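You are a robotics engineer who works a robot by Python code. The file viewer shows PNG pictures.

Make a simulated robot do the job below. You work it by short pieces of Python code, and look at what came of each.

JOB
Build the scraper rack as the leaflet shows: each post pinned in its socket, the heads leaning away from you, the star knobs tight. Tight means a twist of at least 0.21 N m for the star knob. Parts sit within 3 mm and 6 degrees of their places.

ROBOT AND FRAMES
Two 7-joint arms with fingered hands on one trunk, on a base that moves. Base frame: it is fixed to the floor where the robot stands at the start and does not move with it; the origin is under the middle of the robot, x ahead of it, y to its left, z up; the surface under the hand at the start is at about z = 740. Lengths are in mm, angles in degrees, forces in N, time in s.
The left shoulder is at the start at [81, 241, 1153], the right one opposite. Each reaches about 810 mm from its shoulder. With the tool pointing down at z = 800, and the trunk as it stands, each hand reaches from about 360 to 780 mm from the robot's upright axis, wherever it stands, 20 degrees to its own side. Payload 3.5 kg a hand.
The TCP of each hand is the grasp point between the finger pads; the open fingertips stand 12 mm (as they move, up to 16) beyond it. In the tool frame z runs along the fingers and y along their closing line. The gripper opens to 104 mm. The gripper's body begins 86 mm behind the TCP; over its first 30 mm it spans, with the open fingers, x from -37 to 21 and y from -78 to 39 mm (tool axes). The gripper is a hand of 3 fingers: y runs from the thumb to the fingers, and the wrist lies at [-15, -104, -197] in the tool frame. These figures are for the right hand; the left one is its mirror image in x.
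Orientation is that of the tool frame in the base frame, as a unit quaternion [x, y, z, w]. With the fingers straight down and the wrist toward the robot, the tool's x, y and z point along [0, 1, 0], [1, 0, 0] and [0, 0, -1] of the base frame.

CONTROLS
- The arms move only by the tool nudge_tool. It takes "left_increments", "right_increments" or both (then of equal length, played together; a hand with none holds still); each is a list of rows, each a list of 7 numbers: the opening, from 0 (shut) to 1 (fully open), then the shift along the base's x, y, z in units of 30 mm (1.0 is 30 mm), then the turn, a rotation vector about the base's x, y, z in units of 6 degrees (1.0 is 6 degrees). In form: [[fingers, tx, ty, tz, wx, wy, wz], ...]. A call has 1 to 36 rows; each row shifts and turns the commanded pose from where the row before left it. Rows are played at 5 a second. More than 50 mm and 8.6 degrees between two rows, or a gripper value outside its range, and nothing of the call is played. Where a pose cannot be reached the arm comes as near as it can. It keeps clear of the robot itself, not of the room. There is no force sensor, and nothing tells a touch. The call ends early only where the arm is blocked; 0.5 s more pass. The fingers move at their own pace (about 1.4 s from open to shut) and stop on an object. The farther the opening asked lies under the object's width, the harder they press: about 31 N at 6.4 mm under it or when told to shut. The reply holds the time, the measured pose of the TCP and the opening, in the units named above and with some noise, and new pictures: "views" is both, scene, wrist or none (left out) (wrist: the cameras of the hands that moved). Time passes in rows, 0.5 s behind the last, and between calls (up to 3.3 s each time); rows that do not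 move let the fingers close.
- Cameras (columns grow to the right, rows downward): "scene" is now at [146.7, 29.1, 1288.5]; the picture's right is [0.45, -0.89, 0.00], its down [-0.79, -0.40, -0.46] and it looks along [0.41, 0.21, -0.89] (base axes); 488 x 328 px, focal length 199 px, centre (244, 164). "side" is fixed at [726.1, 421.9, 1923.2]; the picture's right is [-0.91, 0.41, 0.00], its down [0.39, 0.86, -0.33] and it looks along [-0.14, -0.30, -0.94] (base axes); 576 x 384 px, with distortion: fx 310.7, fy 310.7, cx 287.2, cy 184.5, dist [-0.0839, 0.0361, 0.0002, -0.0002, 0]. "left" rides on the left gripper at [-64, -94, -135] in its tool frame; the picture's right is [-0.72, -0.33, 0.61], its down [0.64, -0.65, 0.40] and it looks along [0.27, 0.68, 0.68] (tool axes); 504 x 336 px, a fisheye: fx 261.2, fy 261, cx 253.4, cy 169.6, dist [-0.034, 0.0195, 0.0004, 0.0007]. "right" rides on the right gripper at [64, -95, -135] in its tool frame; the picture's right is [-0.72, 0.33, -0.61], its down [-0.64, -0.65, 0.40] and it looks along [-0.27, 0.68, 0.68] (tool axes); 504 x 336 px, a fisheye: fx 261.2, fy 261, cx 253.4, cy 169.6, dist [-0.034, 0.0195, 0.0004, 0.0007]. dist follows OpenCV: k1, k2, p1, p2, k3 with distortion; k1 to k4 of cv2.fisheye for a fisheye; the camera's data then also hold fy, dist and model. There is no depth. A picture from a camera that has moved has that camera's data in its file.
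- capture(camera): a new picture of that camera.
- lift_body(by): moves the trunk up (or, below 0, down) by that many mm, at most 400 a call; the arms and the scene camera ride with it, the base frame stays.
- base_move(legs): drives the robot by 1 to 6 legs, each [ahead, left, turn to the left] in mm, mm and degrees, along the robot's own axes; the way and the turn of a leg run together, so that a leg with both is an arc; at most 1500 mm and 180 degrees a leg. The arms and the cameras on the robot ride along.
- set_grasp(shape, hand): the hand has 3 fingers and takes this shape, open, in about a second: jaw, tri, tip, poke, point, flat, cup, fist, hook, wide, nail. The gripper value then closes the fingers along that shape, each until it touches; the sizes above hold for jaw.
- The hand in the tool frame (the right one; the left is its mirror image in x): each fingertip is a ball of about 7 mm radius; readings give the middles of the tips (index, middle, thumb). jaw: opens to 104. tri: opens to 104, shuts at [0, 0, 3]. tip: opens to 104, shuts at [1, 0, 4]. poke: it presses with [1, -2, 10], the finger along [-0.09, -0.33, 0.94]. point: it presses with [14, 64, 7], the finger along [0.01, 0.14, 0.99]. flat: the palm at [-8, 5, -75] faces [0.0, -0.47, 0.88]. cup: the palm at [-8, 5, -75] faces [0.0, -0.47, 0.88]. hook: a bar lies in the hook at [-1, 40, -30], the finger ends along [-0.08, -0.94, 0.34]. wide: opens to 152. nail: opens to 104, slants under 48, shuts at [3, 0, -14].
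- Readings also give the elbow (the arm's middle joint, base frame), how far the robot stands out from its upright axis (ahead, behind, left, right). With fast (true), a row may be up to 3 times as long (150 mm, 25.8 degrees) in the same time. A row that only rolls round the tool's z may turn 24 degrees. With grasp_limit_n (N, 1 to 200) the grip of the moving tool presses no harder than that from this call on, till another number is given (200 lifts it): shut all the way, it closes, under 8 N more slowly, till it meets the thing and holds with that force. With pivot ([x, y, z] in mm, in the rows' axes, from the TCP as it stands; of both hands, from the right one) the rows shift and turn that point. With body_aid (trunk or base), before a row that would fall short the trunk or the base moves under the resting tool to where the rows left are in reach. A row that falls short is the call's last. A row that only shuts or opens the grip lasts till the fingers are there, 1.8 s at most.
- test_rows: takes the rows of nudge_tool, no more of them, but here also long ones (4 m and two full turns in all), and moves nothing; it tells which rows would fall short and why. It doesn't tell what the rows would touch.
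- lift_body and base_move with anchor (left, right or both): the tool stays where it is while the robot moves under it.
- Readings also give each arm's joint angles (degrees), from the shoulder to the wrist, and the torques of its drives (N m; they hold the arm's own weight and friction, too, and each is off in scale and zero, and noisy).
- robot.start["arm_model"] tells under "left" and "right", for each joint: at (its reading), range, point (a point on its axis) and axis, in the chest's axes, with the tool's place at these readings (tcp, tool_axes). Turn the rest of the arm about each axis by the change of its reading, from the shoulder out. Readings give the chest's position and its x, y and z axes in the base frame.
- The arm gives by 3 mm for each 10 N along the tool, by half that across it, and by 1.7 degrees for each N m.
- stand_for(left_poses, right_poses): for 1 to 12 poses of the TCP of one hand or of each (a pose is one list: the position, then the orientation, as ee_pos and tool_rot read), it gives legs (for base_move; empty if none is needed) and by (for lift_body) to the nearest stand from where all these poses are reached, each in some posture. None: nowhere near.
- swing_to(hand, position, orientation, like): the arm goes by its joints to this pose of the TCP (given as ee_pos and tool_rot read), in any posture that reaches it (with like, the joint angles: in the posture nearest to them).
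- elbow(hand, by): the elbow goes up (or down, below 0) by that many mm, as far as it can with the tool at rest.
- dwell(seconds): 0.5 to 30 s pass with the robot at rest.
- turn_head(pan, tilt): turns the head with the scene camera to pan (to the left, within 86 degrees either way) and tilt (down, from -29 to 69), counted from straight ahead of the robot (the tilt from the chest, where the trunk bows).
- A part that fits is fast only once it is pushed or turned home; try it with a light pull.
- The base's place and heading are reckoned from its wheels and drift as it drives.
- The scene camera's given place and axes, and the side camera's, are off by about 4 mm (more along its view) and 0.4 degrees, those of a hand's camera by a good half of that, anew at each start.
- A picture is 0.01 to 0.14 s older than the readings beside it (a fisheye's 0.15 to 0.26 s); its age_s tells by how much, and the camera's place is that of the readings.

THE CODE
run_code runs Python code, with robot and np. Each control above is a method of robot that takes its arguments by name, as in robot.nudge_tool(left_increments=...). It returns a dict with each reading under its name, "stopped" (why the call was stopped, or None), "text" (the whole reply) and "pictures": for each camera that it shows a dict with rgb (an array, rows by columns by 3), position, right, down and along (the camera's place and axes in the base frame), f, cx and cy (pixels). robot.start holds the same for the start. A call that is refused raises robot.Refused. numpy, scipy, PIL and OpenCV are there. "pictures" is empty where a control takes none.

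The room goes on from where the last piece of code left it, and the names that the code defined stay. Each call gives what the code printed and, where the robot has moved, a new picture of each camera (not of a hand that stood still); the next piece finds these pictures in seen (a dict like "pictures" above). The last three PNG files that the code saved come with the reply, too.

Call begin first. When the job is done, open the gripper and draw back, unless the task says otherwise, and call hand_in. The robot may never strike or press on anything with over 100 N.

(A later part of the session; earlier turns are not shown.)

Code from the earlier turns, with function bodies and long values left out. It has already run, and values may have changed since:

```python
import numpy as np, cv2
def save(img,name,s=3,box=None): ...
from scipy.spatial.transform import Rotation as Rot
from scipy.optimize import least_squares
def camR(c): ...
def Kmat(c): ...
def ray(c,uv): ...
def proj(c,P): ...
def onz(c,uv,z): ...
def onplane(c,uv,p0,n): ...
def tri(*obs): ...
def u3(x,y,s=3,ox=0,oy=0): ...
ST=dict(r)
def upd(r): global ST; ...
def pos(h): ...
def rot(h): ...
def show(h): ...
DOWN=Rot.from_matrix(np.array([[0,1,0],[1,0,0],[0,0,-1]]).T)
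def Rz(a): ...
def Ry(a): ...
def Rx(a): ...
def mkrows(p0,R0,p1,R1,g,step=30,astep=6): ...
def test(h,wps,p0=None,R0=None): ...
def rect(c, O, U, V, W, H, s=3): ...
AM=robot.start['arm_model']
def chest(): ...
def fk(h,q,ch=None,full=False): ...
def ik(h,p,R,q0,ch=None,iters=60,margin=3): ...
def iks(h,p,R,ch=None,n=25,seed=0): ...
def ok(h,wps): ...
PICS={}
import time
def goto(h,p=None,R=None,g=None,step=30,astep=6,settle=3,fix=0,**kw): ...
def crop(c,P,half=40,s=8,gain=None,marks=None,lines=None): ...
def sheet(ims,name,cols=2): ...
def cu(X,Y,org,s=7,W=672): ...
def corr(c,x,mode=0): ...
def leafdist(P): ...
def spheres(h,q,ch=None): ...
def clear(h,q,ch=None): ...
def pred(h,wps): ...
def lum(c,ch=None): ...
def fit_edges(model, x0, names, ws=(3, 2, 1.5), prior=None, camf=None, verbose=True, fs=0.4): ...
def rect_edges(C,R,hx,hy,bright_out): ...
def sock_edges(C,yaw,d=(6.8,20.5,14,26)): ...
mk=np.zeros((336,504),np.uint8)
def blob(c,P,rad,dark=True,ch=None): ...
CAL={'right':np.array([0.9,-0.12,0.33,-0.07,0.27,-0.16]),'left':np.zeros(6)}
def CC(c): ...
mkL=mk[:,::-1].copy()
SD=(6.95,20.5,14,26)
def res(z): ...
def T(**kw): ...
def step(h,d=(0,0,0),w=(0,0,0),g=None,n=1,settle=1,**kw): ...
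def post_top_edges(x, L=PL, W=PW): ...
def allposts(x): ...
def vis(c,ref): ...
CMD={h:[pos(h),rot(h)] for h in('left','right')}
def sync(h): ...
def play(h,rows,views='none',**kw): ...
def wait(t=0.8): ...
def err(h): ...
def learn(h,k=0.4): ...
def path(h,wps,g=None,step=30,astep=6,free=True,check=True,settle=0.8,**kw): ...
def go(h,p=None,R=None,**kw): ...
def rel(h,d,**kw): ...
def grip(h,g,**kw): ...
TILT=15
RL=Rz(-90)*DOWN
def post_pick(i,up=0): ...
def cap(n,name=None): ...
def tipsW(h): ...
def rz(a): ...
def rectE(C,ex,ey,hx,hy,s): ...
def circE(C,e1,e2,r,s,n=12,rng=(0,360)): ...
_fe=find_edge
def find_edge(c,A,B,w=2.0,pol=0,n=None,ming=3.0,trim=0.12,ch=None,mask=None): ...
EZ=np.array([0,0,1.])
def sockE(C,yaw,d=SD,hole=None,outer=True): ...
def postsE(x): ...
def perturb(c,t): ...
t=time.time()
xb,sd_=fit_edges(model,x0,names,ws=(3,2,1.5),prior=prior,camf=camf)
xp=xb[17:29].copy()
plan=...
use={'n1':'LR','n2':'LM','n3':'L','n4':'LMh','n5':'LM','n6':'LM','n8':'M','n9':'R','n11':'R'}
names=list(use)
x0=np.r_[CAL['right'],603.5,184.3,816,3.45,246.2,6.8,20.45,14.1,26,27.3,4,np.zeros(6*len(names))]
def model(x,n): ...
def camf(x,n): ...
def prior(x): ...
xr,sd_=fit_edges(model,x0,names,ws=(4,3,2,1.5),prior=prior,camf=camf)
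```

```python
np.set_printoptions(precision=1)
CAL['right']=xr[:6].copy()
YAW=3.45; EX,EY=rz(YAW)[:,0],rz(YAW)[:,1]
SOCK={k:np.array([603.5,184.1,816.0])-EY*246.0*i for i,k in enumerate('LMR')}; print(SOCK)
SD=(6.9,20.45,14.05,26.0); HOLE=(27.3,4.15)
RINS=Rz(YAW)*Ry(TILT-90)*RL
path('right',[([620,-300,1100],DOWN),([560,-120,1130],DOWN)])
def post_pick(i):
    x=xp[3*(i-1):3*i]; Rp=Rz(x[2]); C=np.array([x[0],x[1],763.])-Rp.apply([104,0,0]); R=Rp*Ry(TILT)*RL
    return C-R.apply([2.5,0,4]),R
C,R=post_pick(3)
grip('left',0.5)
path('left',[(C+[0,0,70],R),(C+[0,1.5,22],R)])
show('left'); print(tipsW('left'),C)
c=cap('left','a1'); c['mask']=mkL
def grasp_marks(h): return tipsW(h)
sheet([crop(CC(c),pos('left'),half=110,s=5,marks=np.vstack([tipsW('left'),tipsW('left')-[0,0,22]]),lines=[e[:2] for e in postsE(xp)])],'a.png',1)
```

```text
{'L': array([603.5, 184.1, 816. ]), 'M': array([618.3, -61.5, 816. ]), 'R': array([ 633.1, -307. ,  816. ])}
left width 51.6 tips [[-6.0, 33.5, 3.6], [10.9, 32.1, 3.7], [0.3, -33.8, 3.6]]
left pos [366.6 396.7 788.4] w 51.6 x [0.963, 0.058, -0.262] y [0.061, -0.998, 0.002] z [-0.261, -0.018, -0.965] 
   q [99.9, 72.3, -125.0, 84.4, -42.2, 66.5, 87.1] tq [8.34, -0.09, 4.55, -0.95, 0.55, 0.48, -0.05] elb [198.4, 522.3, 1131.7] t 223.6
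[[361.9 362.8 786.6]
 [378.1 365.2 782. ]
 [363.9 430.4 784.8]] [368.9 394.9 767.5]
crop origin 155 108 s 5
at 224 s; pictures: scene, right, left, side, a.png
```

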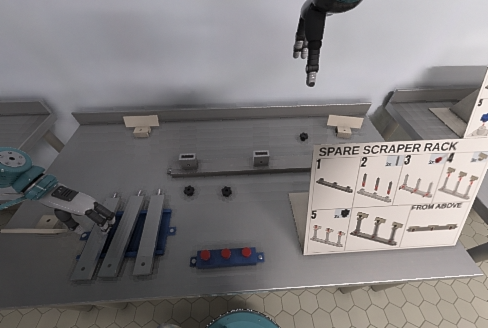

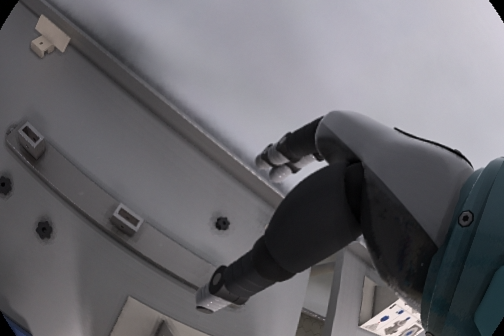

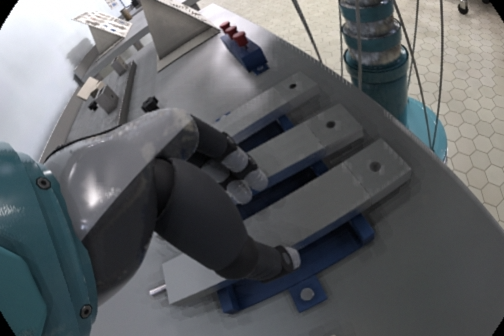

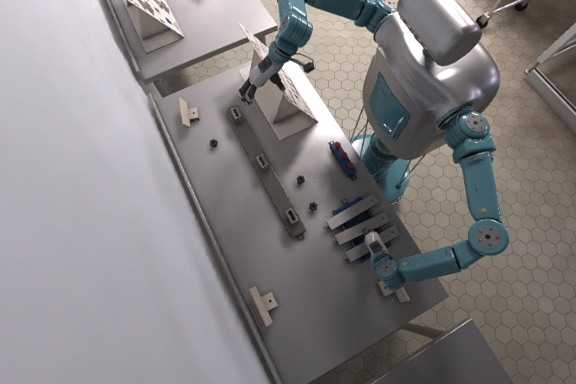

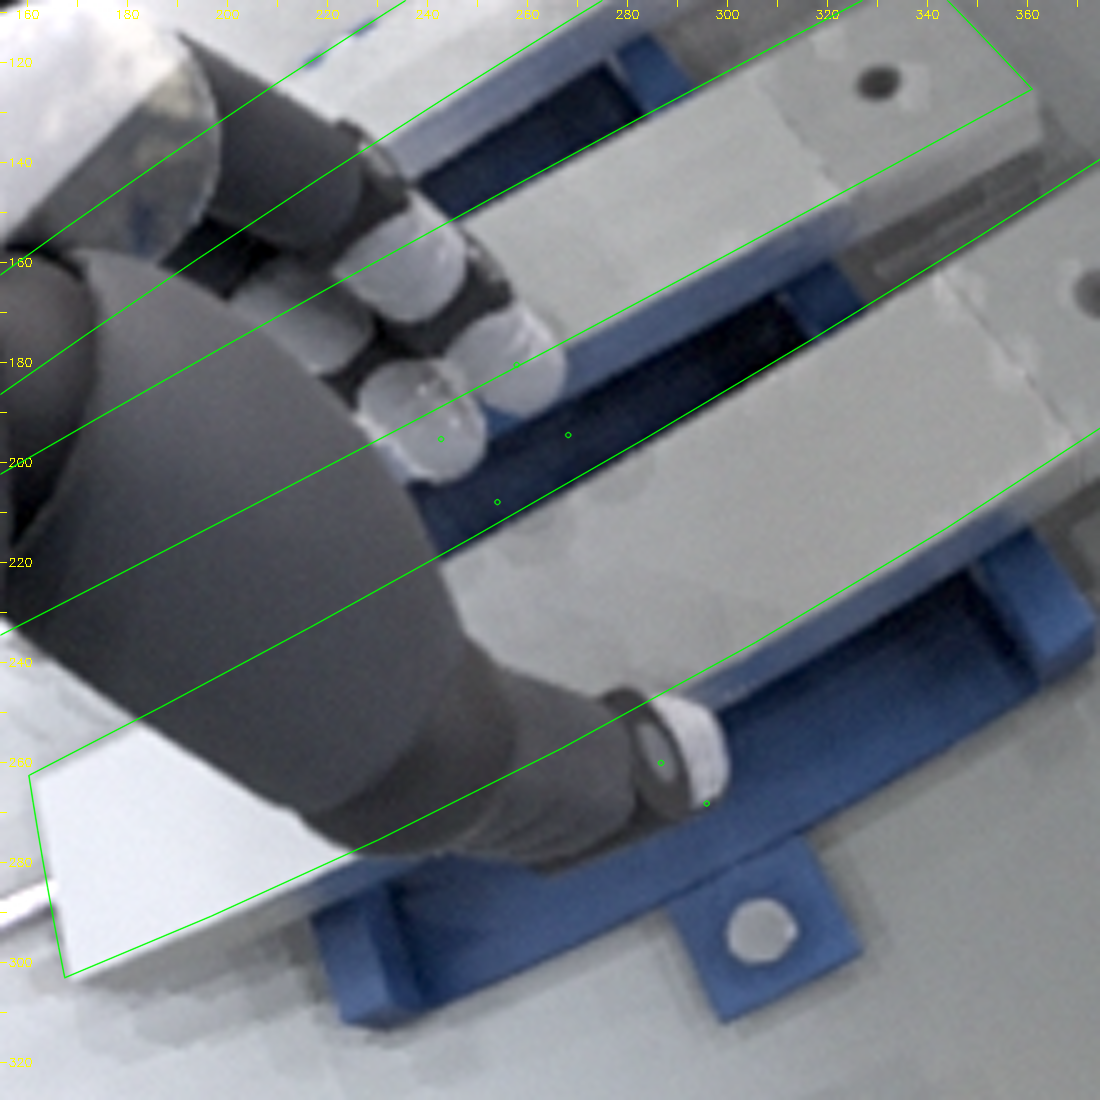

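```python
go('left',C+[0,1.0,0],step=8); show('left'); print(err('left'))
grip('left',0.42); grip('left',0.25)
show('left')
rel('left',[0,0,25],step=8); show('left')
c=cap('left','a2')
sheet([crop(CC(c),pos('left'),half=160,s=3.5,marks=tipsW('left'))],'a.png',1)
```

```text
left pos [369.6 396.1 767.9] w 51.2 x [0.966, 0.055, -0.254] y [0.06, -0.998, 0.01] z [-0.253, -0.025, -0.967] 
   q [95.7, 69.9, -124.5, 80.9, -39.6, 64.9, 83.3] tq [6.95, -0.15, 3.09, -0.72, 0.21, -0.15, -0.04] elb [211.5, 516.3, 1124.7] t 225.3
(array([0.4, 0.1, 0.2]), array([-0.3, -0.2, -0. ]))
left width 43.5 tips [[-5.4, 29.7, 3.9], [10.8, 29.1, 3.7], [-0.5, -30.0, 3.2]]
left width 30.1 tips [[-5.8, 24.0, 3.7], [10.3, 23.8, 4.2], [-1.0, -24.9, 3.5]]
left pos [369.4 397.6 766.6] w 30.1 x [0.964, 0.058, -0.26] y [0.061, -0.998, 0.002] z [-0.259, -0.018, -0.966] 
   q [95.7, 69.7, -124.7, 81.1, -40.1, 64.5, 83.9] tq [8.21, 0.72, 4.54, -1.19, 0.47, 0.42, -0.09] elb [203.2, 514.8, 1126.1] t 228.8
  path err [-0.3  1.9 -2.5] [0.1 0.1 0. ]
left pos [368.9 397.9 790.2] w 30.4 x [0.964, 0.058, -0.26] y [0.061, -0.998, 0.002] z [-0.259, -0.018, -0.966] 
   q [99.6, 72.5, -124.1, 84.3, -42.6, 67.0, 87.5] tq [8.94, -0.46, 5.31, -1.05, 0.77, 0.63, 0.02] elb [194.5, 521.1, 1129.9] t 230.9
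crop origin 105 58 s 3.5
at 231 s; pictures: scene, left, side, a.png
```

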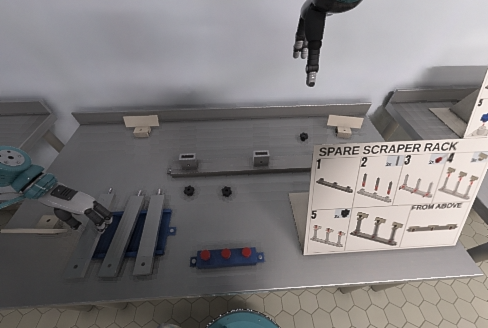

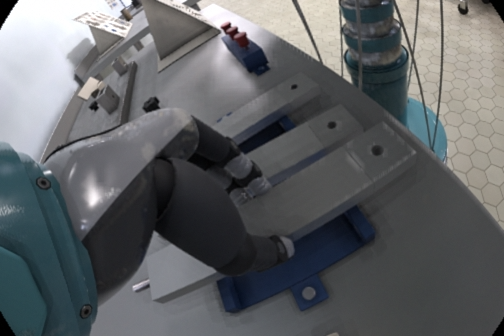

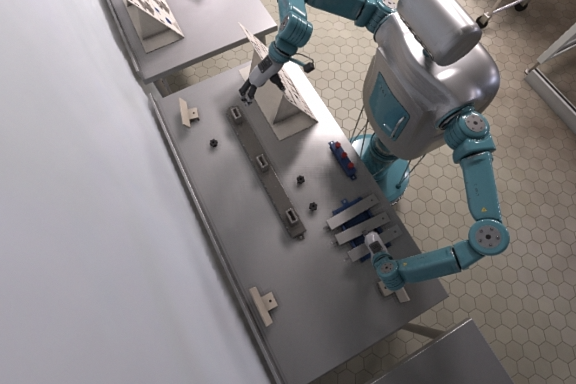

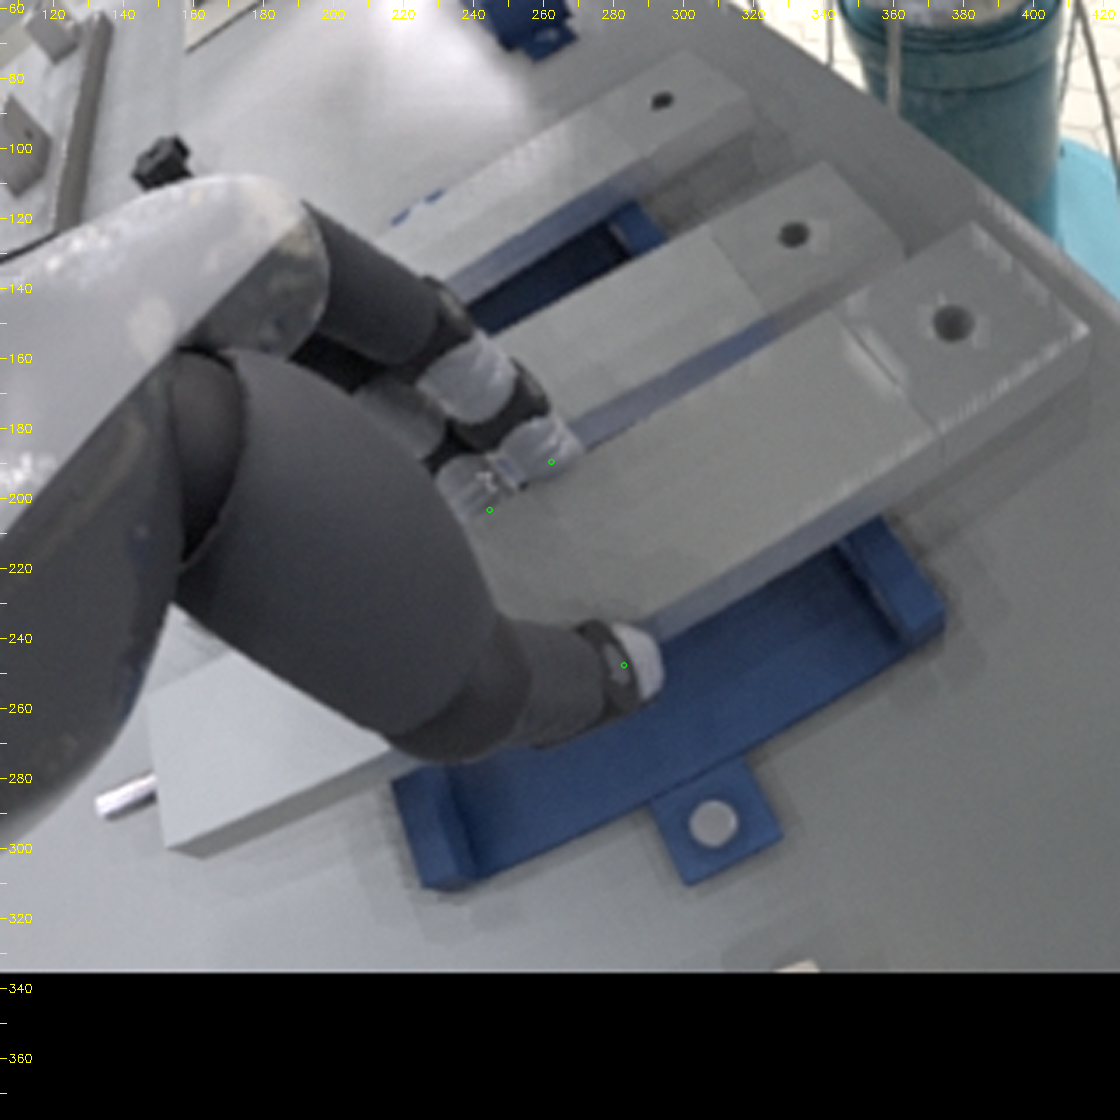

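```python
PL,PW,PTH=219.,40.,12.5
def boxE(C,M,h,cam,skip=()):
    # visible edges of a box: centre C, axes M (columns), half sizes h
    E=[]; loc=M.T@(cam-C)
    for a in range(3):
        b,c_=(a+1)%3,(a+2)%3
        for sb in(-1,1):
            for sc_ in(-1,1):
                if sb*loc[b]>h[b] or sc_*loc[c_]>h[c_]:
                    m=C+sb*h[b]*M[:,b]+sc_*h[c_]*M[:,c_]; E.append((m-h[a]*M[:,a],m+h[a]*M[:,a],0))
    return E
def pose6(x,P0,M0): return P0+np.array(x[:3]), Rot.from_rotvec(np.radians(x[3:6])).as_matrix()@M0
def postE(P,M,cam,th=None,viscam=None):
    th=th or PTH
    E=boxE(P+M[:,2]*PL/2,M,(th/2,PW/2,PL/2),cam)
    s_=np.sign((cam-P)@M[:,0])
    E+=circE(P+M[:,2]*22+s_*M[:,0]*th/2,M[:,1],M[:,2],4.1,1)
    return E
def polymask(polys):
    m=np.zeros((336,504),np.uint8)
    for p in polys: cv2.fillPoly(m,[np.array(p,np.int32)],1)
    return m
mkLc=polymask([[(0,130),(180,100),(235,135),(275,180),(272,192),(245,212),(250,228),(297,230),(299,255),(260,276),(225,281),(150,240),(100,336),(0,336)]])
def fit_post(names,P0,M0,ws=(6,4,3,2,1.5),free_th=False):
    cams={n:CC(PICS[n]) for n in names}
    def model(x,n):
        P,M=pose6(x,P0,M0); cam=P+M@(M0.T@(cams[n]['position']-P0)); return postE(P,M,cam,x[6])
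    x,sd_=fit_edges(model,np.r_[np.zeros(6),PTH],names,ws=ws,camf=lambda x,n:cams[n],prior=lambda x:np.r_[x[:6]*.02,(x[6]-PTH)*(0.01 if free_th else 100)])
    return pose6(x,P0,M0)+(x,sd_)
M0=rz(xp[8])@Ry(90).as_matrix(); P0=np.array([xp[6],xp[7],763+23])-M0[:,2]*PL
PICS['a2']['mask']=mkLc
P,M,x,sd_=fit_post(['a2'],P0,M0,free_th=True); print(x,sd_)
print('tips in post frame',(tipsW('left')-P)@M)
sheet([crop(CC(c),pos('left'),half=160,s=3.5,marks=tipsW('left'),lines=[e[:2] for e in postE(P,M,c['position'],x[6])])],'a.png',1)
```

```text
{'a2': (81, 0.3)}
[-0.2  2.6  3.   0.6 -1.   0.4 -0. ] [0.4 0.5 0.8 0.4 0.3 0.2 0.2]
tips in post frame [[  2.5 -24.4 107.2]
 [  6.7 -24.8 124.3]
 [  4.3  24.4 112.1]]
crop origin 105 58 s 3.5
at 231 s; pictures: a.png
```

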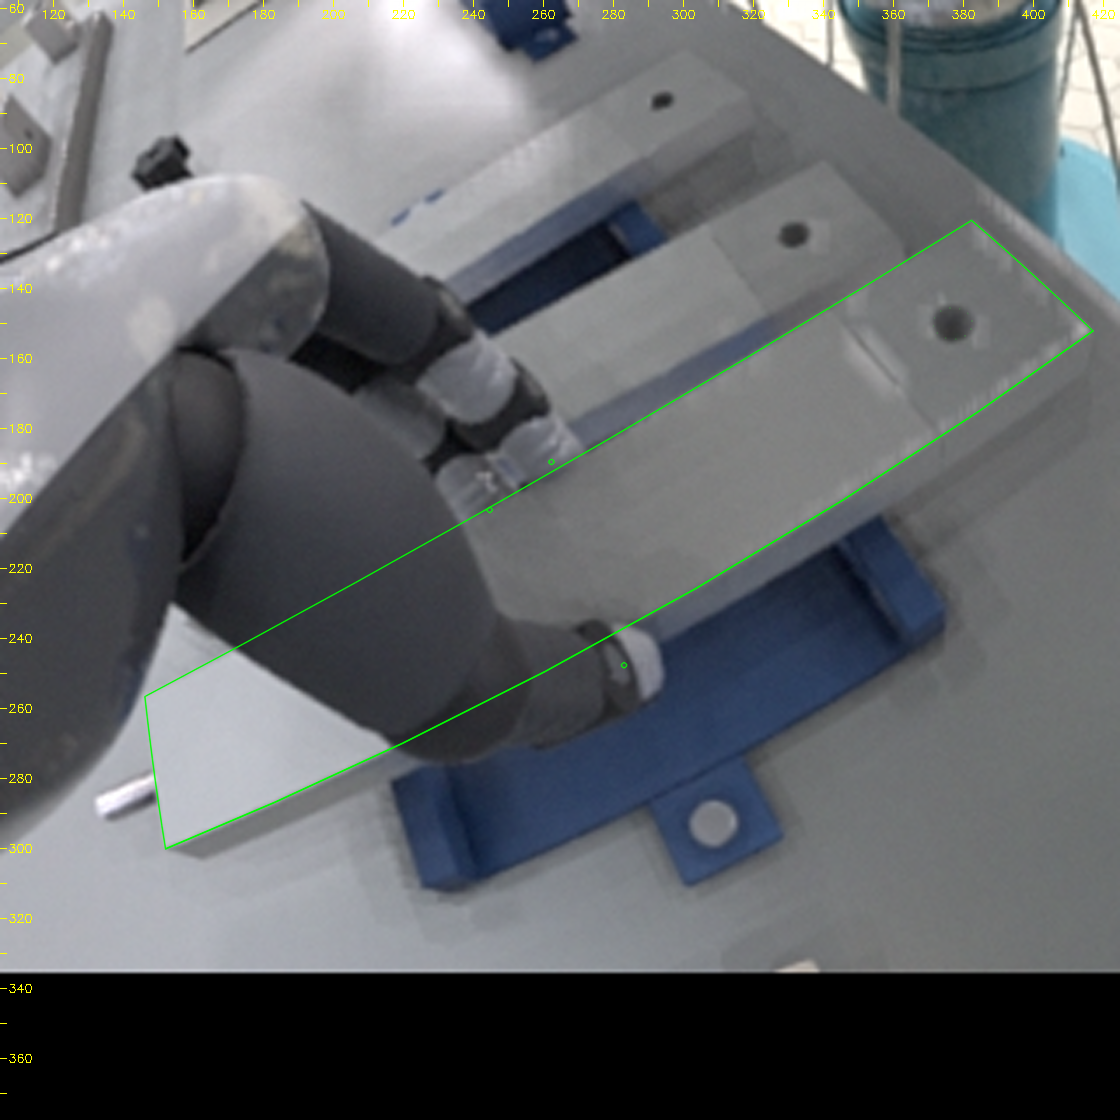

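```python
P,M,x,sd_=fit_post(['a2'],P+M[:,0]*6.2,M,ws=(2,1.5),free_th=True); print(x,sd_)
def totool(h,P,M,c=None):
    tp,tR=(c['tp'],c['tR']) if c is not None else (pos(h),rot(h))
    return tR.inv().apply(P-tp), tR.as_matrix().T@M
def toworld(h,G,cmd=False):
    tp,tR=CMD[h] if cmd else (pos(h),rot(h))
    return tp+tR.apply(G[0]), tR.as_matrix()@G[1]
def toolfor(G,P,M):
    R=Rot.from_matrix(M@G[1].T); return np.array(P)-R.apply(G[0]),R
G=totool('left',P,M,PICS['a2']); print(G)
MU=rz(YAW)
p1,R1=toolfor(G,SOCK['L']+[-50,30,40],MU); p2,R2=toolfor(G,SOCK['L']+[0,0,15],MU)
wps=[(CMD['left'][0]+[10,0,110],CMD['left'][1]),(p1,R1)]
print(pred('left',wps+[(p2,R2)]))
path('left',wps,step=20,astep=4); show('left')
c=cap('left','a3'); c['mask']=mkLc
P,M=toworld('left',G)
sheet([crop(CC(c),[330,170],half=168,s=3.5,marks=tipsW('left'),lines=[e[:2] for e in postE(P,M,c['position'])+sockE(SOCK['L'],YAW,SD)])],'a.png',1)
```

```text
{'a2': (84, 0.28)}
[ 0.   0.1 -0.2 -0.1  0.  -0.1 12.8] [0.3 0.4 0.7 0.3 0.3 0.2 0.3]
(array([-107.9,    0. ,   36.9]), array([[ 0.3, -0. ,  1. ],
       [-0. , -1. , -0. ],
       [ 1. , -0. , -0.3]]))
({'leaf': 290, 'table': 130, 'err': 33}, array([  88.9,   61.3,  -95.3,  115.2, -161. ,   18.7,  169. ]))
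left pos [547.3 213.5 970.7] w 30.7 x [0.279, 0.01, 0.96] y [0.058, -0.998, -0.007] z [0.959, 0.057, -0.279] 
   q [17.6, 45.3, -12.8, 128.6, -133.9, 37.8, 105.0] tq [8.38, 5.63, 5.45, 3.6, -0.06, -1.42, -0.12] elb [138.9, 451.7, 939.8] t 240.0
crop origin 162 2 s 3.5
at 240 s; pictures: scene, left, side, a.png
```

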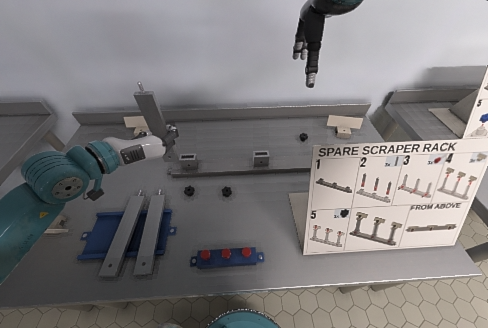

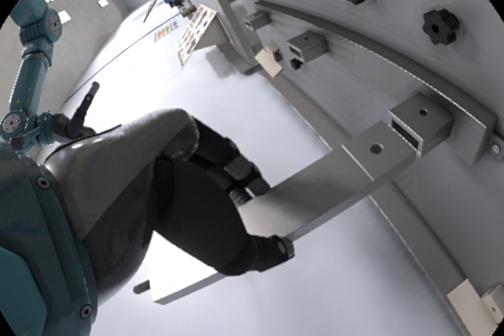

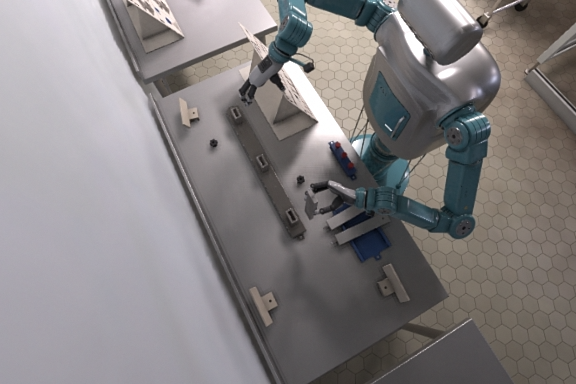

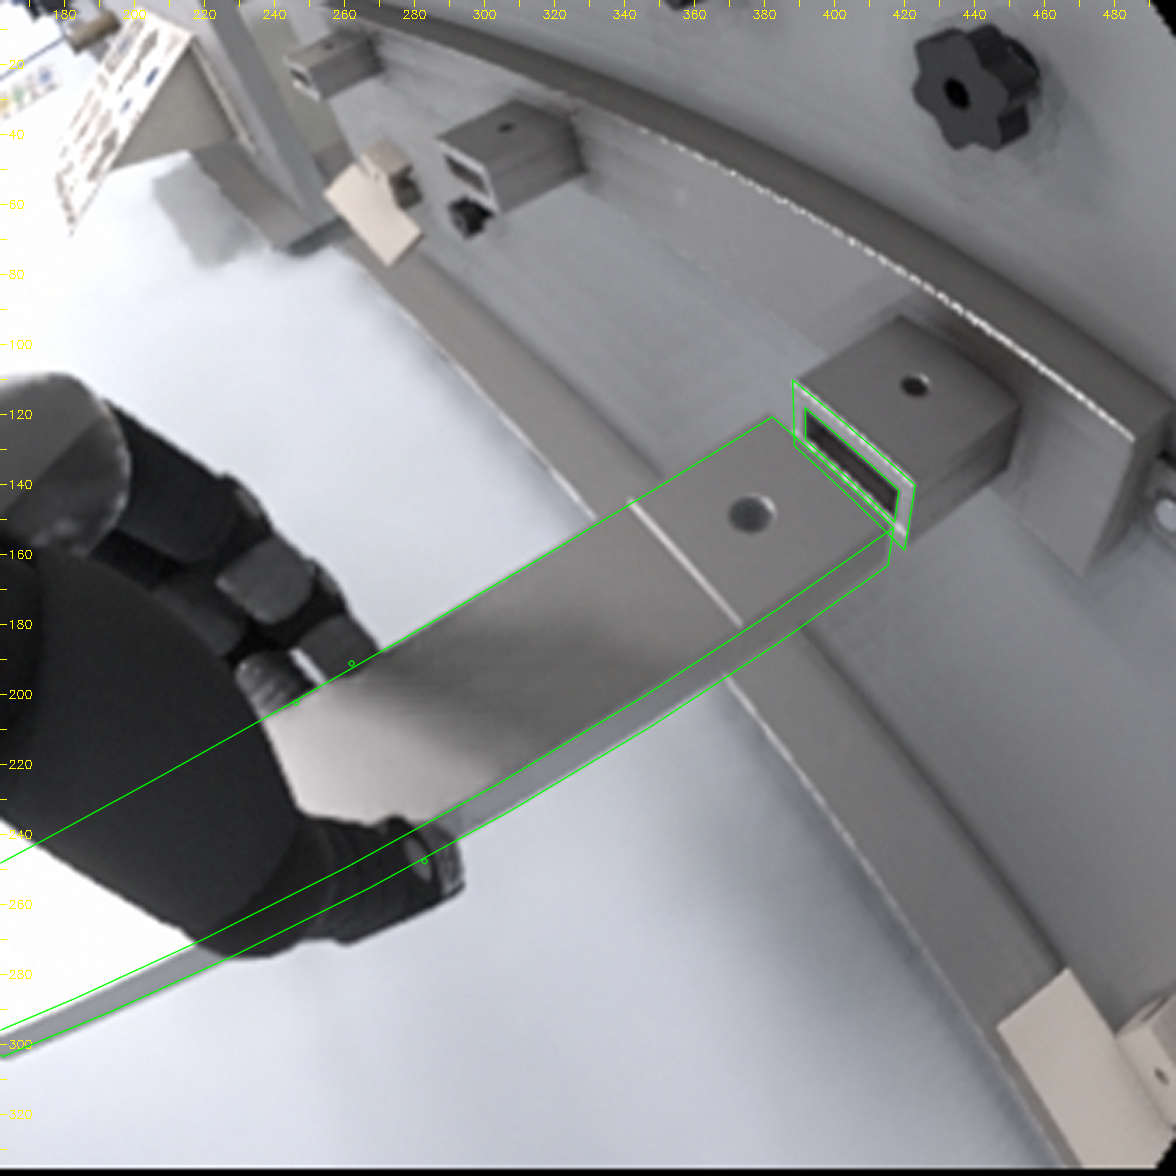

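```python
OBS={}  # name:(centre, axes, half)
OBS['rail']=(SOCK['M']-[0,0,63],MU,(31,290,14))
for k in 'LMR': OBS['sock'+k]=(SOCK[k]-[0,0,25],MU,(14,26,25))
OBS['cradle']=(np.array([385,332,755.]),MU,(130,115,16))
OBS['pins']=(np.array([307,41,768.]),MU,(18,80,29))
for k,p in (('kA',(508,172)),('kB',(505,55)),('kC',(765,-240))): OBS[k]=(np.array([*p,754.]),MU,(17,17,15))
for k,p in (('hFL',(810,422)),('hNL',(385,555)),('hR',(812,-410))): OBS[k]=(np.array([*p,775.]),MU,(38,72,36))
OBS['back']=(np.array([895,0,770.]),MU,(8,640,35)); OBS['wall']=(np.array([1030,0,1000.]),MU,(100,2000,1000))
def boxd(P,b):
    q=np.abs((P-b[0])@b[1])-np.array(b[2]); return np.linalg.norm(np.maximum(q,0),axis=1)+np.minimum(q.max(1),0)
def handsph(h,P,M,w=None):
    sg=1 if h=='right' else -1
    if w is None: w=ST[h+'_gripper_width']
    a=w/2+8
    L=[([-15,-104,-197],52),([-15,-75,-160],45),([-8,-40,-115],38),([-5,5,-85],32),([64,-95,-135],26),([25,-88,-145],15),([-3,a*.5+25,-50],22),([-3,a+12,-22],18),([-3,a,3],15),([0,-a*.5-15,-62],20),([0,-a-10,-25],12),([0,-a,3],8)]
    return P+(np.array([l[0] for l in L])*[sg,1,1])@M.T, np.array([l[1] for l in L])
def spheres(h,q,ch=None,w=None):
    P,M,pts,axs=fk(h,q,ch,True)
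    C=[pts[1]+(pts[3]-pts[1])*t for t in np.linspace(0,1,5)]+[pts[3]+(pts[5]-pts[3])*t for t in np.linspace(.2,.8,4)]
    C2,r2=handsph(h,P,M,w)
    return np.vstack([C,C2]),np.r_[[62]*5,[52]*4,r2]
def clear(h,q,ch=None,skip=(),other=True):
    C,rr=spheres(h,q,ch)
    d=dict(leaf=(leafdist(C)-rr).min(),table=(C[:,2]-rr-740)[C[:,0]>200].min())
    for k,b in OBS.items():
        if k not in skip: d[k]=(boxd(C,b)-rr).min()
    if other:
        o='left' if h=='right' else 'right'; C2,r2=spheres(o,ST[o+'_joint angles'],ch)
        d['arm']=(np.linalg.norm(C[:,None]-C2[None],axis=2)-rr[:,None]-r2[None]).min()
    return {k:int(v) for k,v in d.items()}
def worst(d,n=3): return dict(sorted(d.items(),key=lambda a:a[1])[:n])
def pred(h,wps,skip=(),q=None,start=None,n_=3):
    q=np.array(ST[h+'_joint angles']) if q is None else q; p0,R0=start or CMD[h]; W={}; E=0
    for p,R in wps:
        p=np.array(p,float); w=(R*R0.inv()).as_rotvec(); n=int(max(1,np.linalg.norm(p-p0)/30,np.linalg.norm(w)/0.2))
        for t in np.arange(1,n+1)/n:
            q,e=ik(h,p0+(p-p0)*t,Rot.from_rotvec(w*t)*R0,q); E=max(E,e)
            for k,v in clear(h,q,skip=skip).items(): W[k]=min(W.get(k,1e9),v)
        p0=p;R0=R
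    return worst(W,n_),round(E),np.round(q).astype(int).tolist()
def camat(h,p,R):
    c=dict(PICS['n1'] if h=='right' else PICS['m1']); c['tp']=np.array(p,float); c['tR']=R; return CC(c)
def observer(h,T,vdir,dist=(150,260),N=1500,minclear=35,seed=0,cone=25,skip=(),top=6,extra=()):
    rs=np.random.RandomState(seed); out=[]; T=np.array(T,float); vdir=np.array(vdir,float)/np.linalg.norm(vdir)
    c0=camat(h,[0,0,0],Rot.identity()); lo,hi=np.array(AM[h]['range']).T; cand=[]
    for i in range(N):
        v=Rot.from_rotvec(rs.randn(3)*cone/2,degrees=True).apply(vdir); d=rs.uniform(*dist)
        u=np.array([rs.uniform(70,200),rs.uniform(70,250)]); 
        if h=='left': u[0]=504-u[0]
        rt=ray(c0,u); R=Rot.from_rotvec(v*rs.uniform(0,2*np.pi))*Rot.align_vectors([v],[rt])[0]
        p=T-v*d-R.apply(c0['position'])
        C,rr=handsph(h,p,R.as_matrix())
        m=min((leafdist(C)-rr).min(),(C[:,2]-rr-740).min(),min((boxd(C,b)-rr).min() for k,b in OBS.items() if k not in skip))
        if m<minclear: continue
        cand.append((p,R,v,d,u))
    for p,R,v,d,u in cand[:250]:
        q,e=ik(h,p,R,ST[h+'_joint angles'],margin=8,iters=40)
        if e>1: continue
        cl=clear(h,q,skip=skip)
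        if min(cl.values())<minclear: continue
        ang=np.degrees(np.arccos(v@vdir))
        out.append((d/4+ang+np.abs(q-ST[h+'_joint angles']).mean()*0.3-min(min(cl.values()),70)*0.4,p,R,dict(d=round(d),ang=round(ang),uv=u.round(),cl=worst(cl),q=q.round(),z=R.apply([0,0,1]).round(2).tolist())))
    out.sort(key=lambda a:a[0])
    for o in out[:top]: print(round(o[0]),o[1],o[3])
    return [(o[1],o[2]) for o in out[:top]]
OBS['postL']=(SOCK['L']+[0,0,100],MU,(10,22,150))
t=time.time(); ob=observer('right',SOCK['L'],[0.1,0.85,-0.5],dist=(170,300),N=3000); print(time.time()-t)
```

```text
78 [646.9  53.6 881.5] {'d': 291, 'ang': 8, 'uv': array([182., 120.]), 'cl': {'postL': 38, 'leaf': 40, 'sockM': 49}, 'q': array([ 108.,    2., -139.,   55., -153.,  -25., -116.]), 'z': [0.32, 0.25, -0.91]}
81 [520.3 107.9 916.9] {'d': 292, 'ang': 11, 'uv': array([136., 250.]), 'cl': {'leaf': 38, 'postL': 48, 'arm': 61}, 'q': array([ 86.,   7., -78.,  70., -77.,  72.,  34.]), 'z': [0.37, 0.69, -0.63]}
83 [650.6  16.7 896.5] {'d': 289, 'ang': 17, 'uv': array([125.,  82.]), 'cl': {'leaf': 38, 'sockM': 60, 'postL': 102}, 'q': array([  96.,   15.,  -98.,   71., -111.,   36., -164.]), 'z': [0.21, 0.02, -0.98]}
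83 [639.6  42.2 910.7] {'d': 297, 'ang': 15, 'uv': array([172.,  93.]), 'cl': {'postL': 41, 'leaf': 44, 'sockM': 75}, 'q': array([ 110.,   12., -123.,   79., -122.,   10., -164.]), 'z': [0.54, 0.07, -0.84]}
84 [616.8  12.6 864. ] {'d': 266, 'ang': 25, 'uv': array([ 97., 100.]), 'cl': {'leaf': 35, 'sockM': 60, 'rail': 63}, 'q': array([  91.,    3.,  -88.,   49.,  -99.,   64., -142.]), 'z': [-0.36, 0.13, -0.92]}
85 [641.1  81.2 932.6] {'d': 283, 'ang': 20, 'uv': array([111., 174.]), 'cl': {'postL': 40, 'leaf': 42, 'arm': 90}, 'q': array([ 102.,   13., -111.,   73., -107.,    9., -164.]), 'z': [0.35, 0.3, -0.89]}
14.455037832260132
at 240 s; pictures: none, as the robot has not moved
```

```python
p,R=ob[3]
wps=[([610,10,1050],R),(p,R)]
print(pred('right',wps)); path('right',wps,step=20); print(worst(clear('right',ST['right_joint angles']))); show('right')
p2,R2=toolfor(G,SOCK['L']+[0,0,8],MU)
path('left',[(p2+[0,0,15],R2),(p2,R2)],step=15)
def both(tag):
    a=cap('left',tag+'l'); b=cap('right',tag+'r'); a['mask']=mkLc; b['mask']=mk; return a,b
a,b=both('b1'); P,M=toworld('left',G); print(P-SOCK['L'])
sheet([crop(CC(c),SOCK['L']+[0,0,10],half=h_,s=s_,lines=[e[:2] for e in postE(P,M,c['position'])+sockE(SOCK['L'],YAW,SD)]) for c,h_,s_ in((a,70,10),(b,50,14))],'a.png',2)
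```

```text
({'postL': 41, 'leaf': 49, 'sockM': 75}, 0, [114, 8, -131, 79, -141, 6, -138])
{'postL': 43, 'leaf': 46, 'sockM': 75}
right pos [638.9  40.5 912.2] w 103.8 x [-0.827, 0.23, -0.513] y [0.159, 0.971, 0.18] z [0.539, 0.068, -0.839] 
   q [111.7, 10.5, -126.9, 78.7, -127.5, 7.9, -155.5] tq [18.13, 0.54, 7.21, -1.93, -0.04, -0.48, 0.03] elb [379.5, -271.2, 1199.1] t 246.0
[0.4 0.6 6.2]
crop origin 325 73 s 10
crop origin 128 41 s 14
at 249 s; pictures: scene, right, left, side
```

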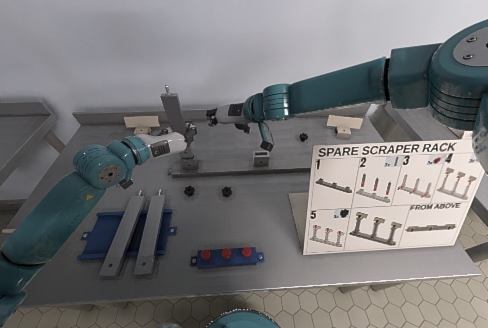

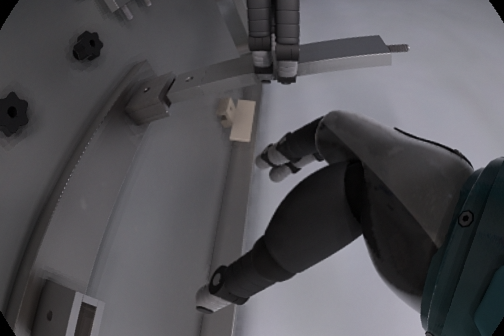

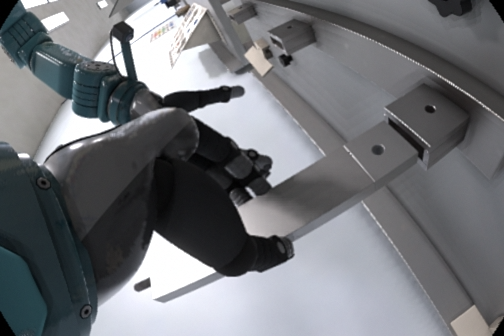

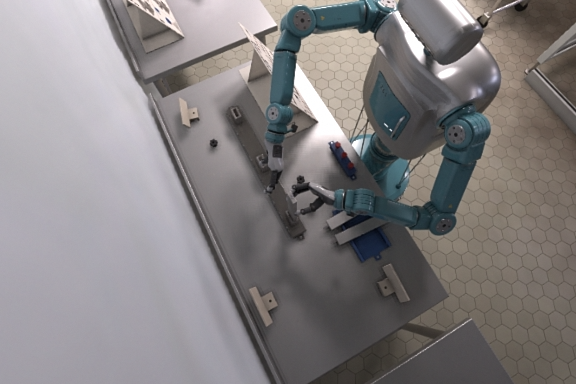

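```python
def occluded(cam,P,boxes,eps=0.4):
    P=np.atleast_2d(P); out=np.zeros(len(P),bool)
    for C,M,h in boxes:
        o=(cam-C)@M; d=(P-cam)@M; h=np.array(h)-eps
        with np.errstate(divide='ignore',invalid='ignore'):
            t1=(-h-o)/d; t2=(h-o)/d
        tn=np.minimum(t1,t2).max(1); tf=np.maximum(t1,t2).min(1)
        out|=(tn<tf)&(tn<0.999)&(tf>0)
    return out
def fit2(model,x0,names,camf,prior,occ=None,ws=(3,2,1.5),fs=0.3,ming=2.0,verbose=True):
    x=np.array(x0,float)
    for w in ws:
        obs={}
        for n in names:
            lum(PICS[n]); c=camf(x,n); o=[]; E=model(x,n); bx=occ(x,n) if occ else []
            for k,e in enumerate(E):
                f=find_edge(c,e[0],e[1],w,e[2],ming=ming,ch=e[3] if len(e)>3 else None,mask=PICS[n].get('mask'))
                if not f: continue
                oc=occluded(c['position'],[e[0]+(e[1]-e[0])*a[0] for a in f],bx)
                for (t,uv,N,g),z in zip(f,oc):
                    if not z: o.append((k,t,uv[0],uv[1],N[0],N[1],min(1,np.sqrt(g/10))))
            obs[n]=np.array(o).reshape(-1,7)
        def parts(x):
            out={}
            for n in names:
                o=obs[n]
                if len(o)==0: out[n]=np.zeros(0); continue
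                E=model(x,n); A=np.array([e[0] for e in E]);B=np.array([e[1] for e in E]); k=o[:,0].astype(int)
                q=proj(camf(x,n),A[k]+(B[k]-A[k])*o[:,1:2]); out[n]=((q-o[:,2:4])*o[:,4:6]).sum(1)*o[:,6]
            return out
        s=least_squares(lambda x:np.r_[np.concatenate(list(parts(x).values())),prior(x)],x,loss='soft_l1',f_scale=fs,max_nfev=25); x=s.x
    if verbose: print({n:(len(v),round(float(np.sqrt(np.mean(v**2))),2) if len(v) else 0) for n,v in parts(x).items()})
    fit2.obs=obs
    try: sd_=np.sqrt(np.diag(np.linalg.inv(s.jac.T@s.jac)))*0.6
    except: sd_=None
    return x,sd_
def sockFull(C,cam):
    E=rectE(C,EX,EY,SD[0],SD[1],1)
    E+=[e for e in boxE(C-EZ*22,MU,(SD[2],SD[3],22),cam) if max(e[0][2],e[1][2])>C[2]-1]
    if (cam-C)@EX<-30: E+=circE(C-EX*SD[2]-EZ*HOLE[0],EY,EZ,HOLE[1],1)
    return E
def shifted(c,t):
    d=dict(c); d['position']=c['position']+t; return d
PTH=12.6
def fit_ps(names,k,P0,M0,ws=(3,2,1.5),pw=0.3,show_=True,half=(64,44)):
    cams={n:CC(PICS[n]) for n in names}; C=SOCK[k]
    def model(x,n):
        P,M=pose6(x,P0,M0); cam=P+M@(M0.T@(cams[n]['position']-P0)); return postE(P,M,cam)+sockFull(C,cams[n]['position'])
    def occ(x,n):
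        P,M=pose6(x,P0,M0); return [(P+M[:,2]*PL/2,M,(PTH/2,PW/2,PL/2)),(C-EZ*25,MU,(SD[2],SD[3],25))]
    camf=lambda x,n: shifted(cams[n],x[6+3*names.index(n):9+3*names.index(n)])
    x,sd_=fit2(model,np.zeros(6+3*len(names)),names,camf,lambda x:np.r_[x[:3]*pw*.5,x[3:6]*pw,x[6:]*0.6],occ,ws)
    P,M=pose6(x,P0,M0)
    print('post bottom rel socket',np.round(MU.T@(P-C),2).tolist(),'rot',np.round(Rot.from_matrix(MU.T@M).as_rotvec(degrees=True),2).tolist(),'sd',np.round(sd_[:6],2).tolist(),'cam',x[6:])
    if show_:
        ims=[]
        for n,h_ in zip(names,half):
            c=camf(x,n); bx=occ(x,n); Ls=[]
            for e in model(x,n):
                if np.linalg.norm(e[0]-e[1])<.1: continue
                pts=np.linspace(e[0],e[1],30); v=~occluded(c['position'],pts,bx); Ls+=[pts[i:i+2].repeat(2,0) for i in range(0,29,2) if v[i] and v[i+1]]
            ims.append(cv2.resize(crop(c,C+[0,0,8],half=h_,s=int(round(360/h_)),lines=Ls),(720,720)))
        sheet(ims,'a.png',len(ims))
    return P,M,x
P,M,x=fit_ps(['b1l','b1r'],'L',*toworld('left',G))
```

```text
{'b1l': (200, 0.46), 'b1r': (155, 0.39)}
post bottom rel socket [-2.76, 0.67, 6.44] rot [0.89, 0.99, -0.21] sd [0.27, 0.2, 0.21, 0.08, 0.1, 0.38] cam [-0.8 -1.2  0.1  1.2  0.5 -0.9]
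crop origin 334 79 s 6
crop origin 133 46 s 8
at 249 s; pictures: a.png
```

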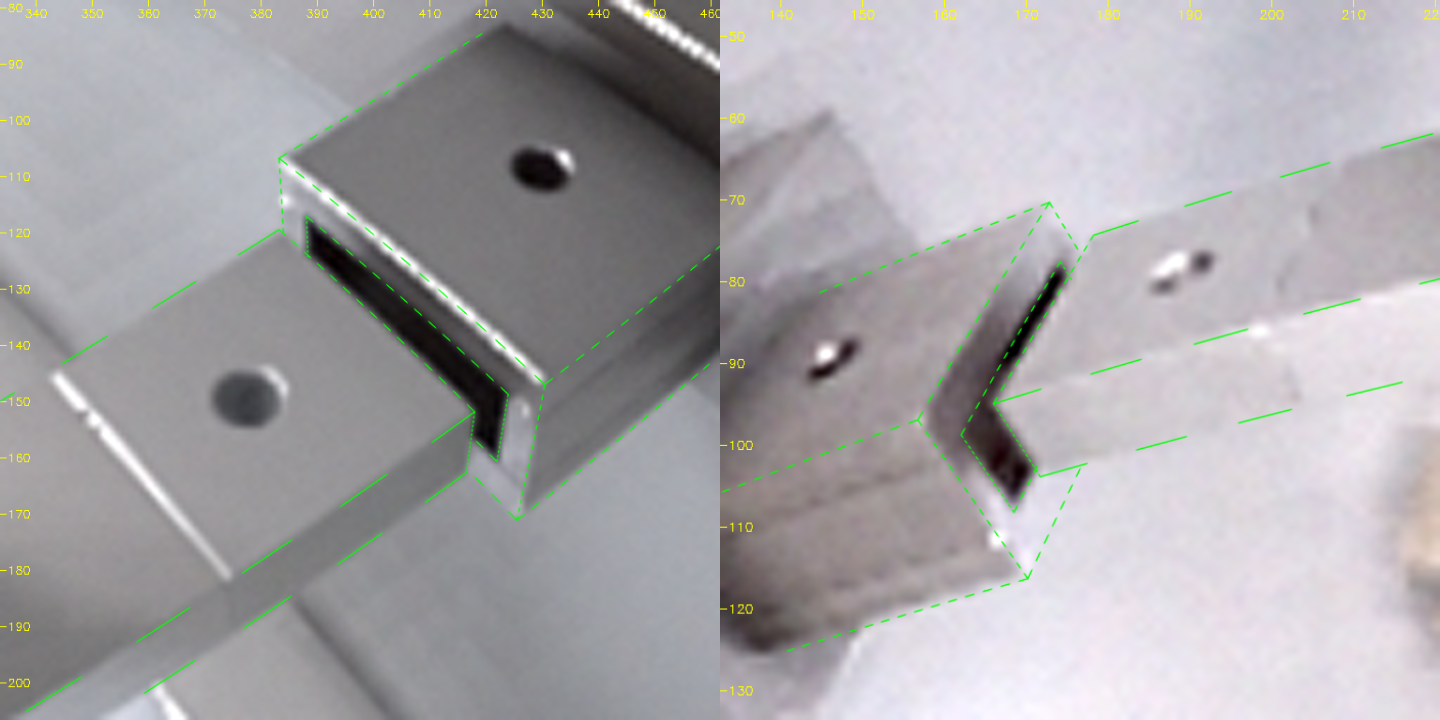

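```python
def cmdG(h,P,M):
    tp,tR=CMD[h]; return tR.inv().apply(P-tp), tR.as_matrix().T@M
G=cmdG('left',P,M)
go('left',*toolfor(G,SOCK['L']+[0,0,3.5],MU),free=False)
a,b=both('b2'); show('left')
P,M,x=fit_ps(['b2l','b2r'],'L',*toworld('left',G,True))
```

```text
left pos [598.6 183.9 933.5] w 30.7 x [0.262, 0.026, 0.965] y [0.06, -0.998, 0.011] z [0.963, 0.055, -0.263] 
   q [25.6, 36.9, -22.5, 114.8, -136.5, 32.3, 99.2] tq [10.09, 3.7, 5.14, 4.54, -0.03, -1.47, -0.12] elb [173.6, 412.2, 923.5] t 250.1
{'b2l': (206, 0.46), 'b2r': (157, 0.41)}
post bottom rel socket [-0.01, -0.87, 3.89] rot [-0.2, 0.16, 0.52] sd [0.27, 0.21, 0.21, 0.08, 0.1, 0.41] cam [ 0.  -1.   0.1  1.   0.3 -0.7]
crop origin 333 80 s 6
crop origin 133 46 s 8
at 250 s; pictures: scene, side, a.png
```

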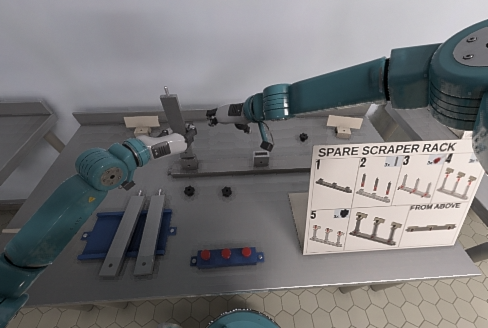

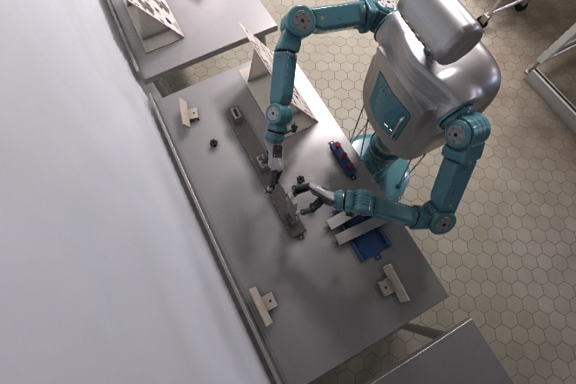

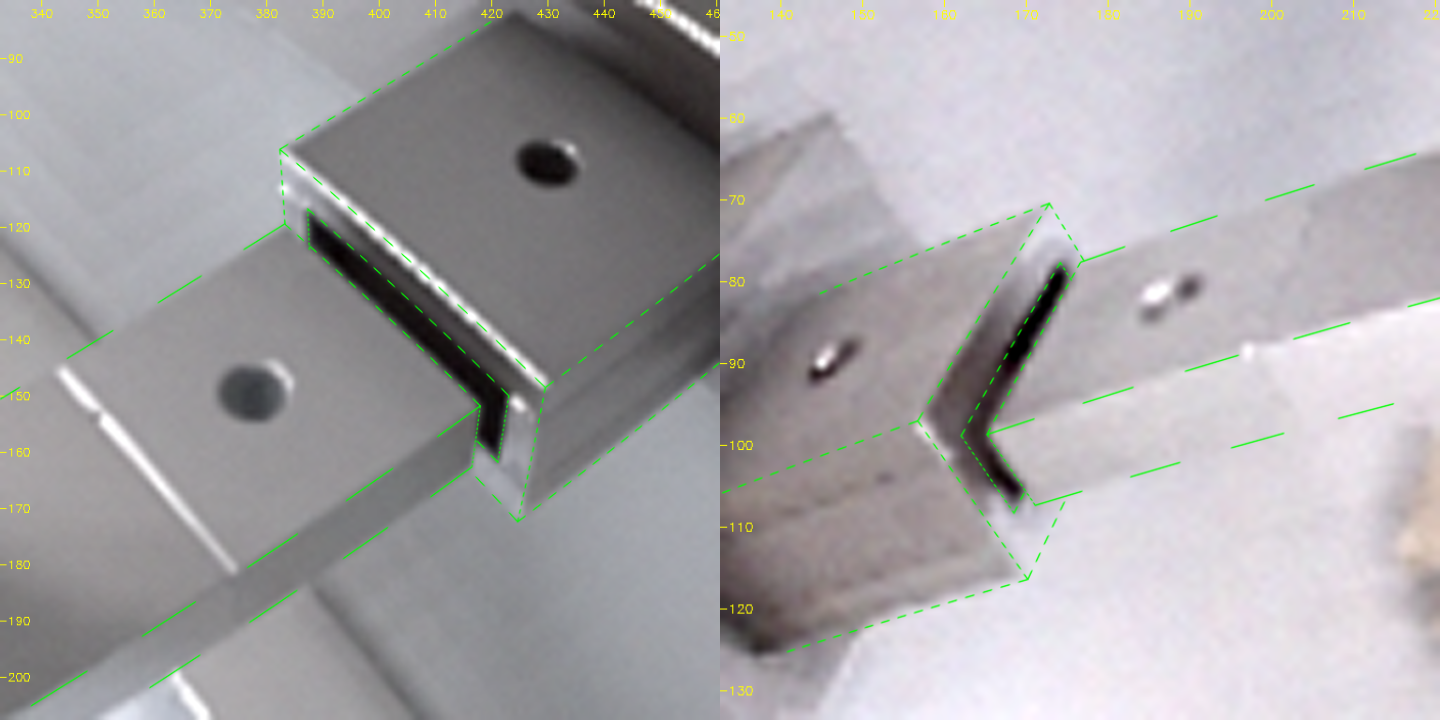

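```python
def avgG(G1,G2,k):
    w=Rot.from_matrix(G2[1]@G1[1].T).as_rotvec(); return G1[0]+k*(G2[0]-G1[0]), Rot.from_rotvec(w*k).as_matrix()@G1[1]
G=avgG(G,cmdG('left',P,M),0.6)
def tq(h): return np.array(ST[h+'_joint torques'])
t0=tq('left')
path('left',[toolfor(G,SOCK['L']+[0,0,2],MU),toolfor(G,SOCK['L']+[0,0,-2.5],MU)],step=1,free=False)
print(err('left'),tq('left')-t0)
a,b=both('b3')
P,M,x=fit_ps(['b3l','b3r'],'L',*toworld('left',G,True))
```

```text
(array([-0.7, -1.2,  1.5]), array([-0.3, -0.2,  0.1])) [-1.5  0.2 -1.  -1.7  0.1  0.7  0. ]
{'b3l': (204, 0.45), 'b3r': (140, 0.3)}
post bottom rel socket [1.65, -0.58, 0.58] rot [-0.16, -0.77, -0.05] sd [0.26, 0.21, 0.22, 0.09, 0.1, 0.36] cam [ 0.1 -0.4  0.4  0.2 -1.9  0.7]
crop origin 329 81 s 6
crop origin 133 46 s 8
at 253 s; pictures: scene, left, side, a.png
```

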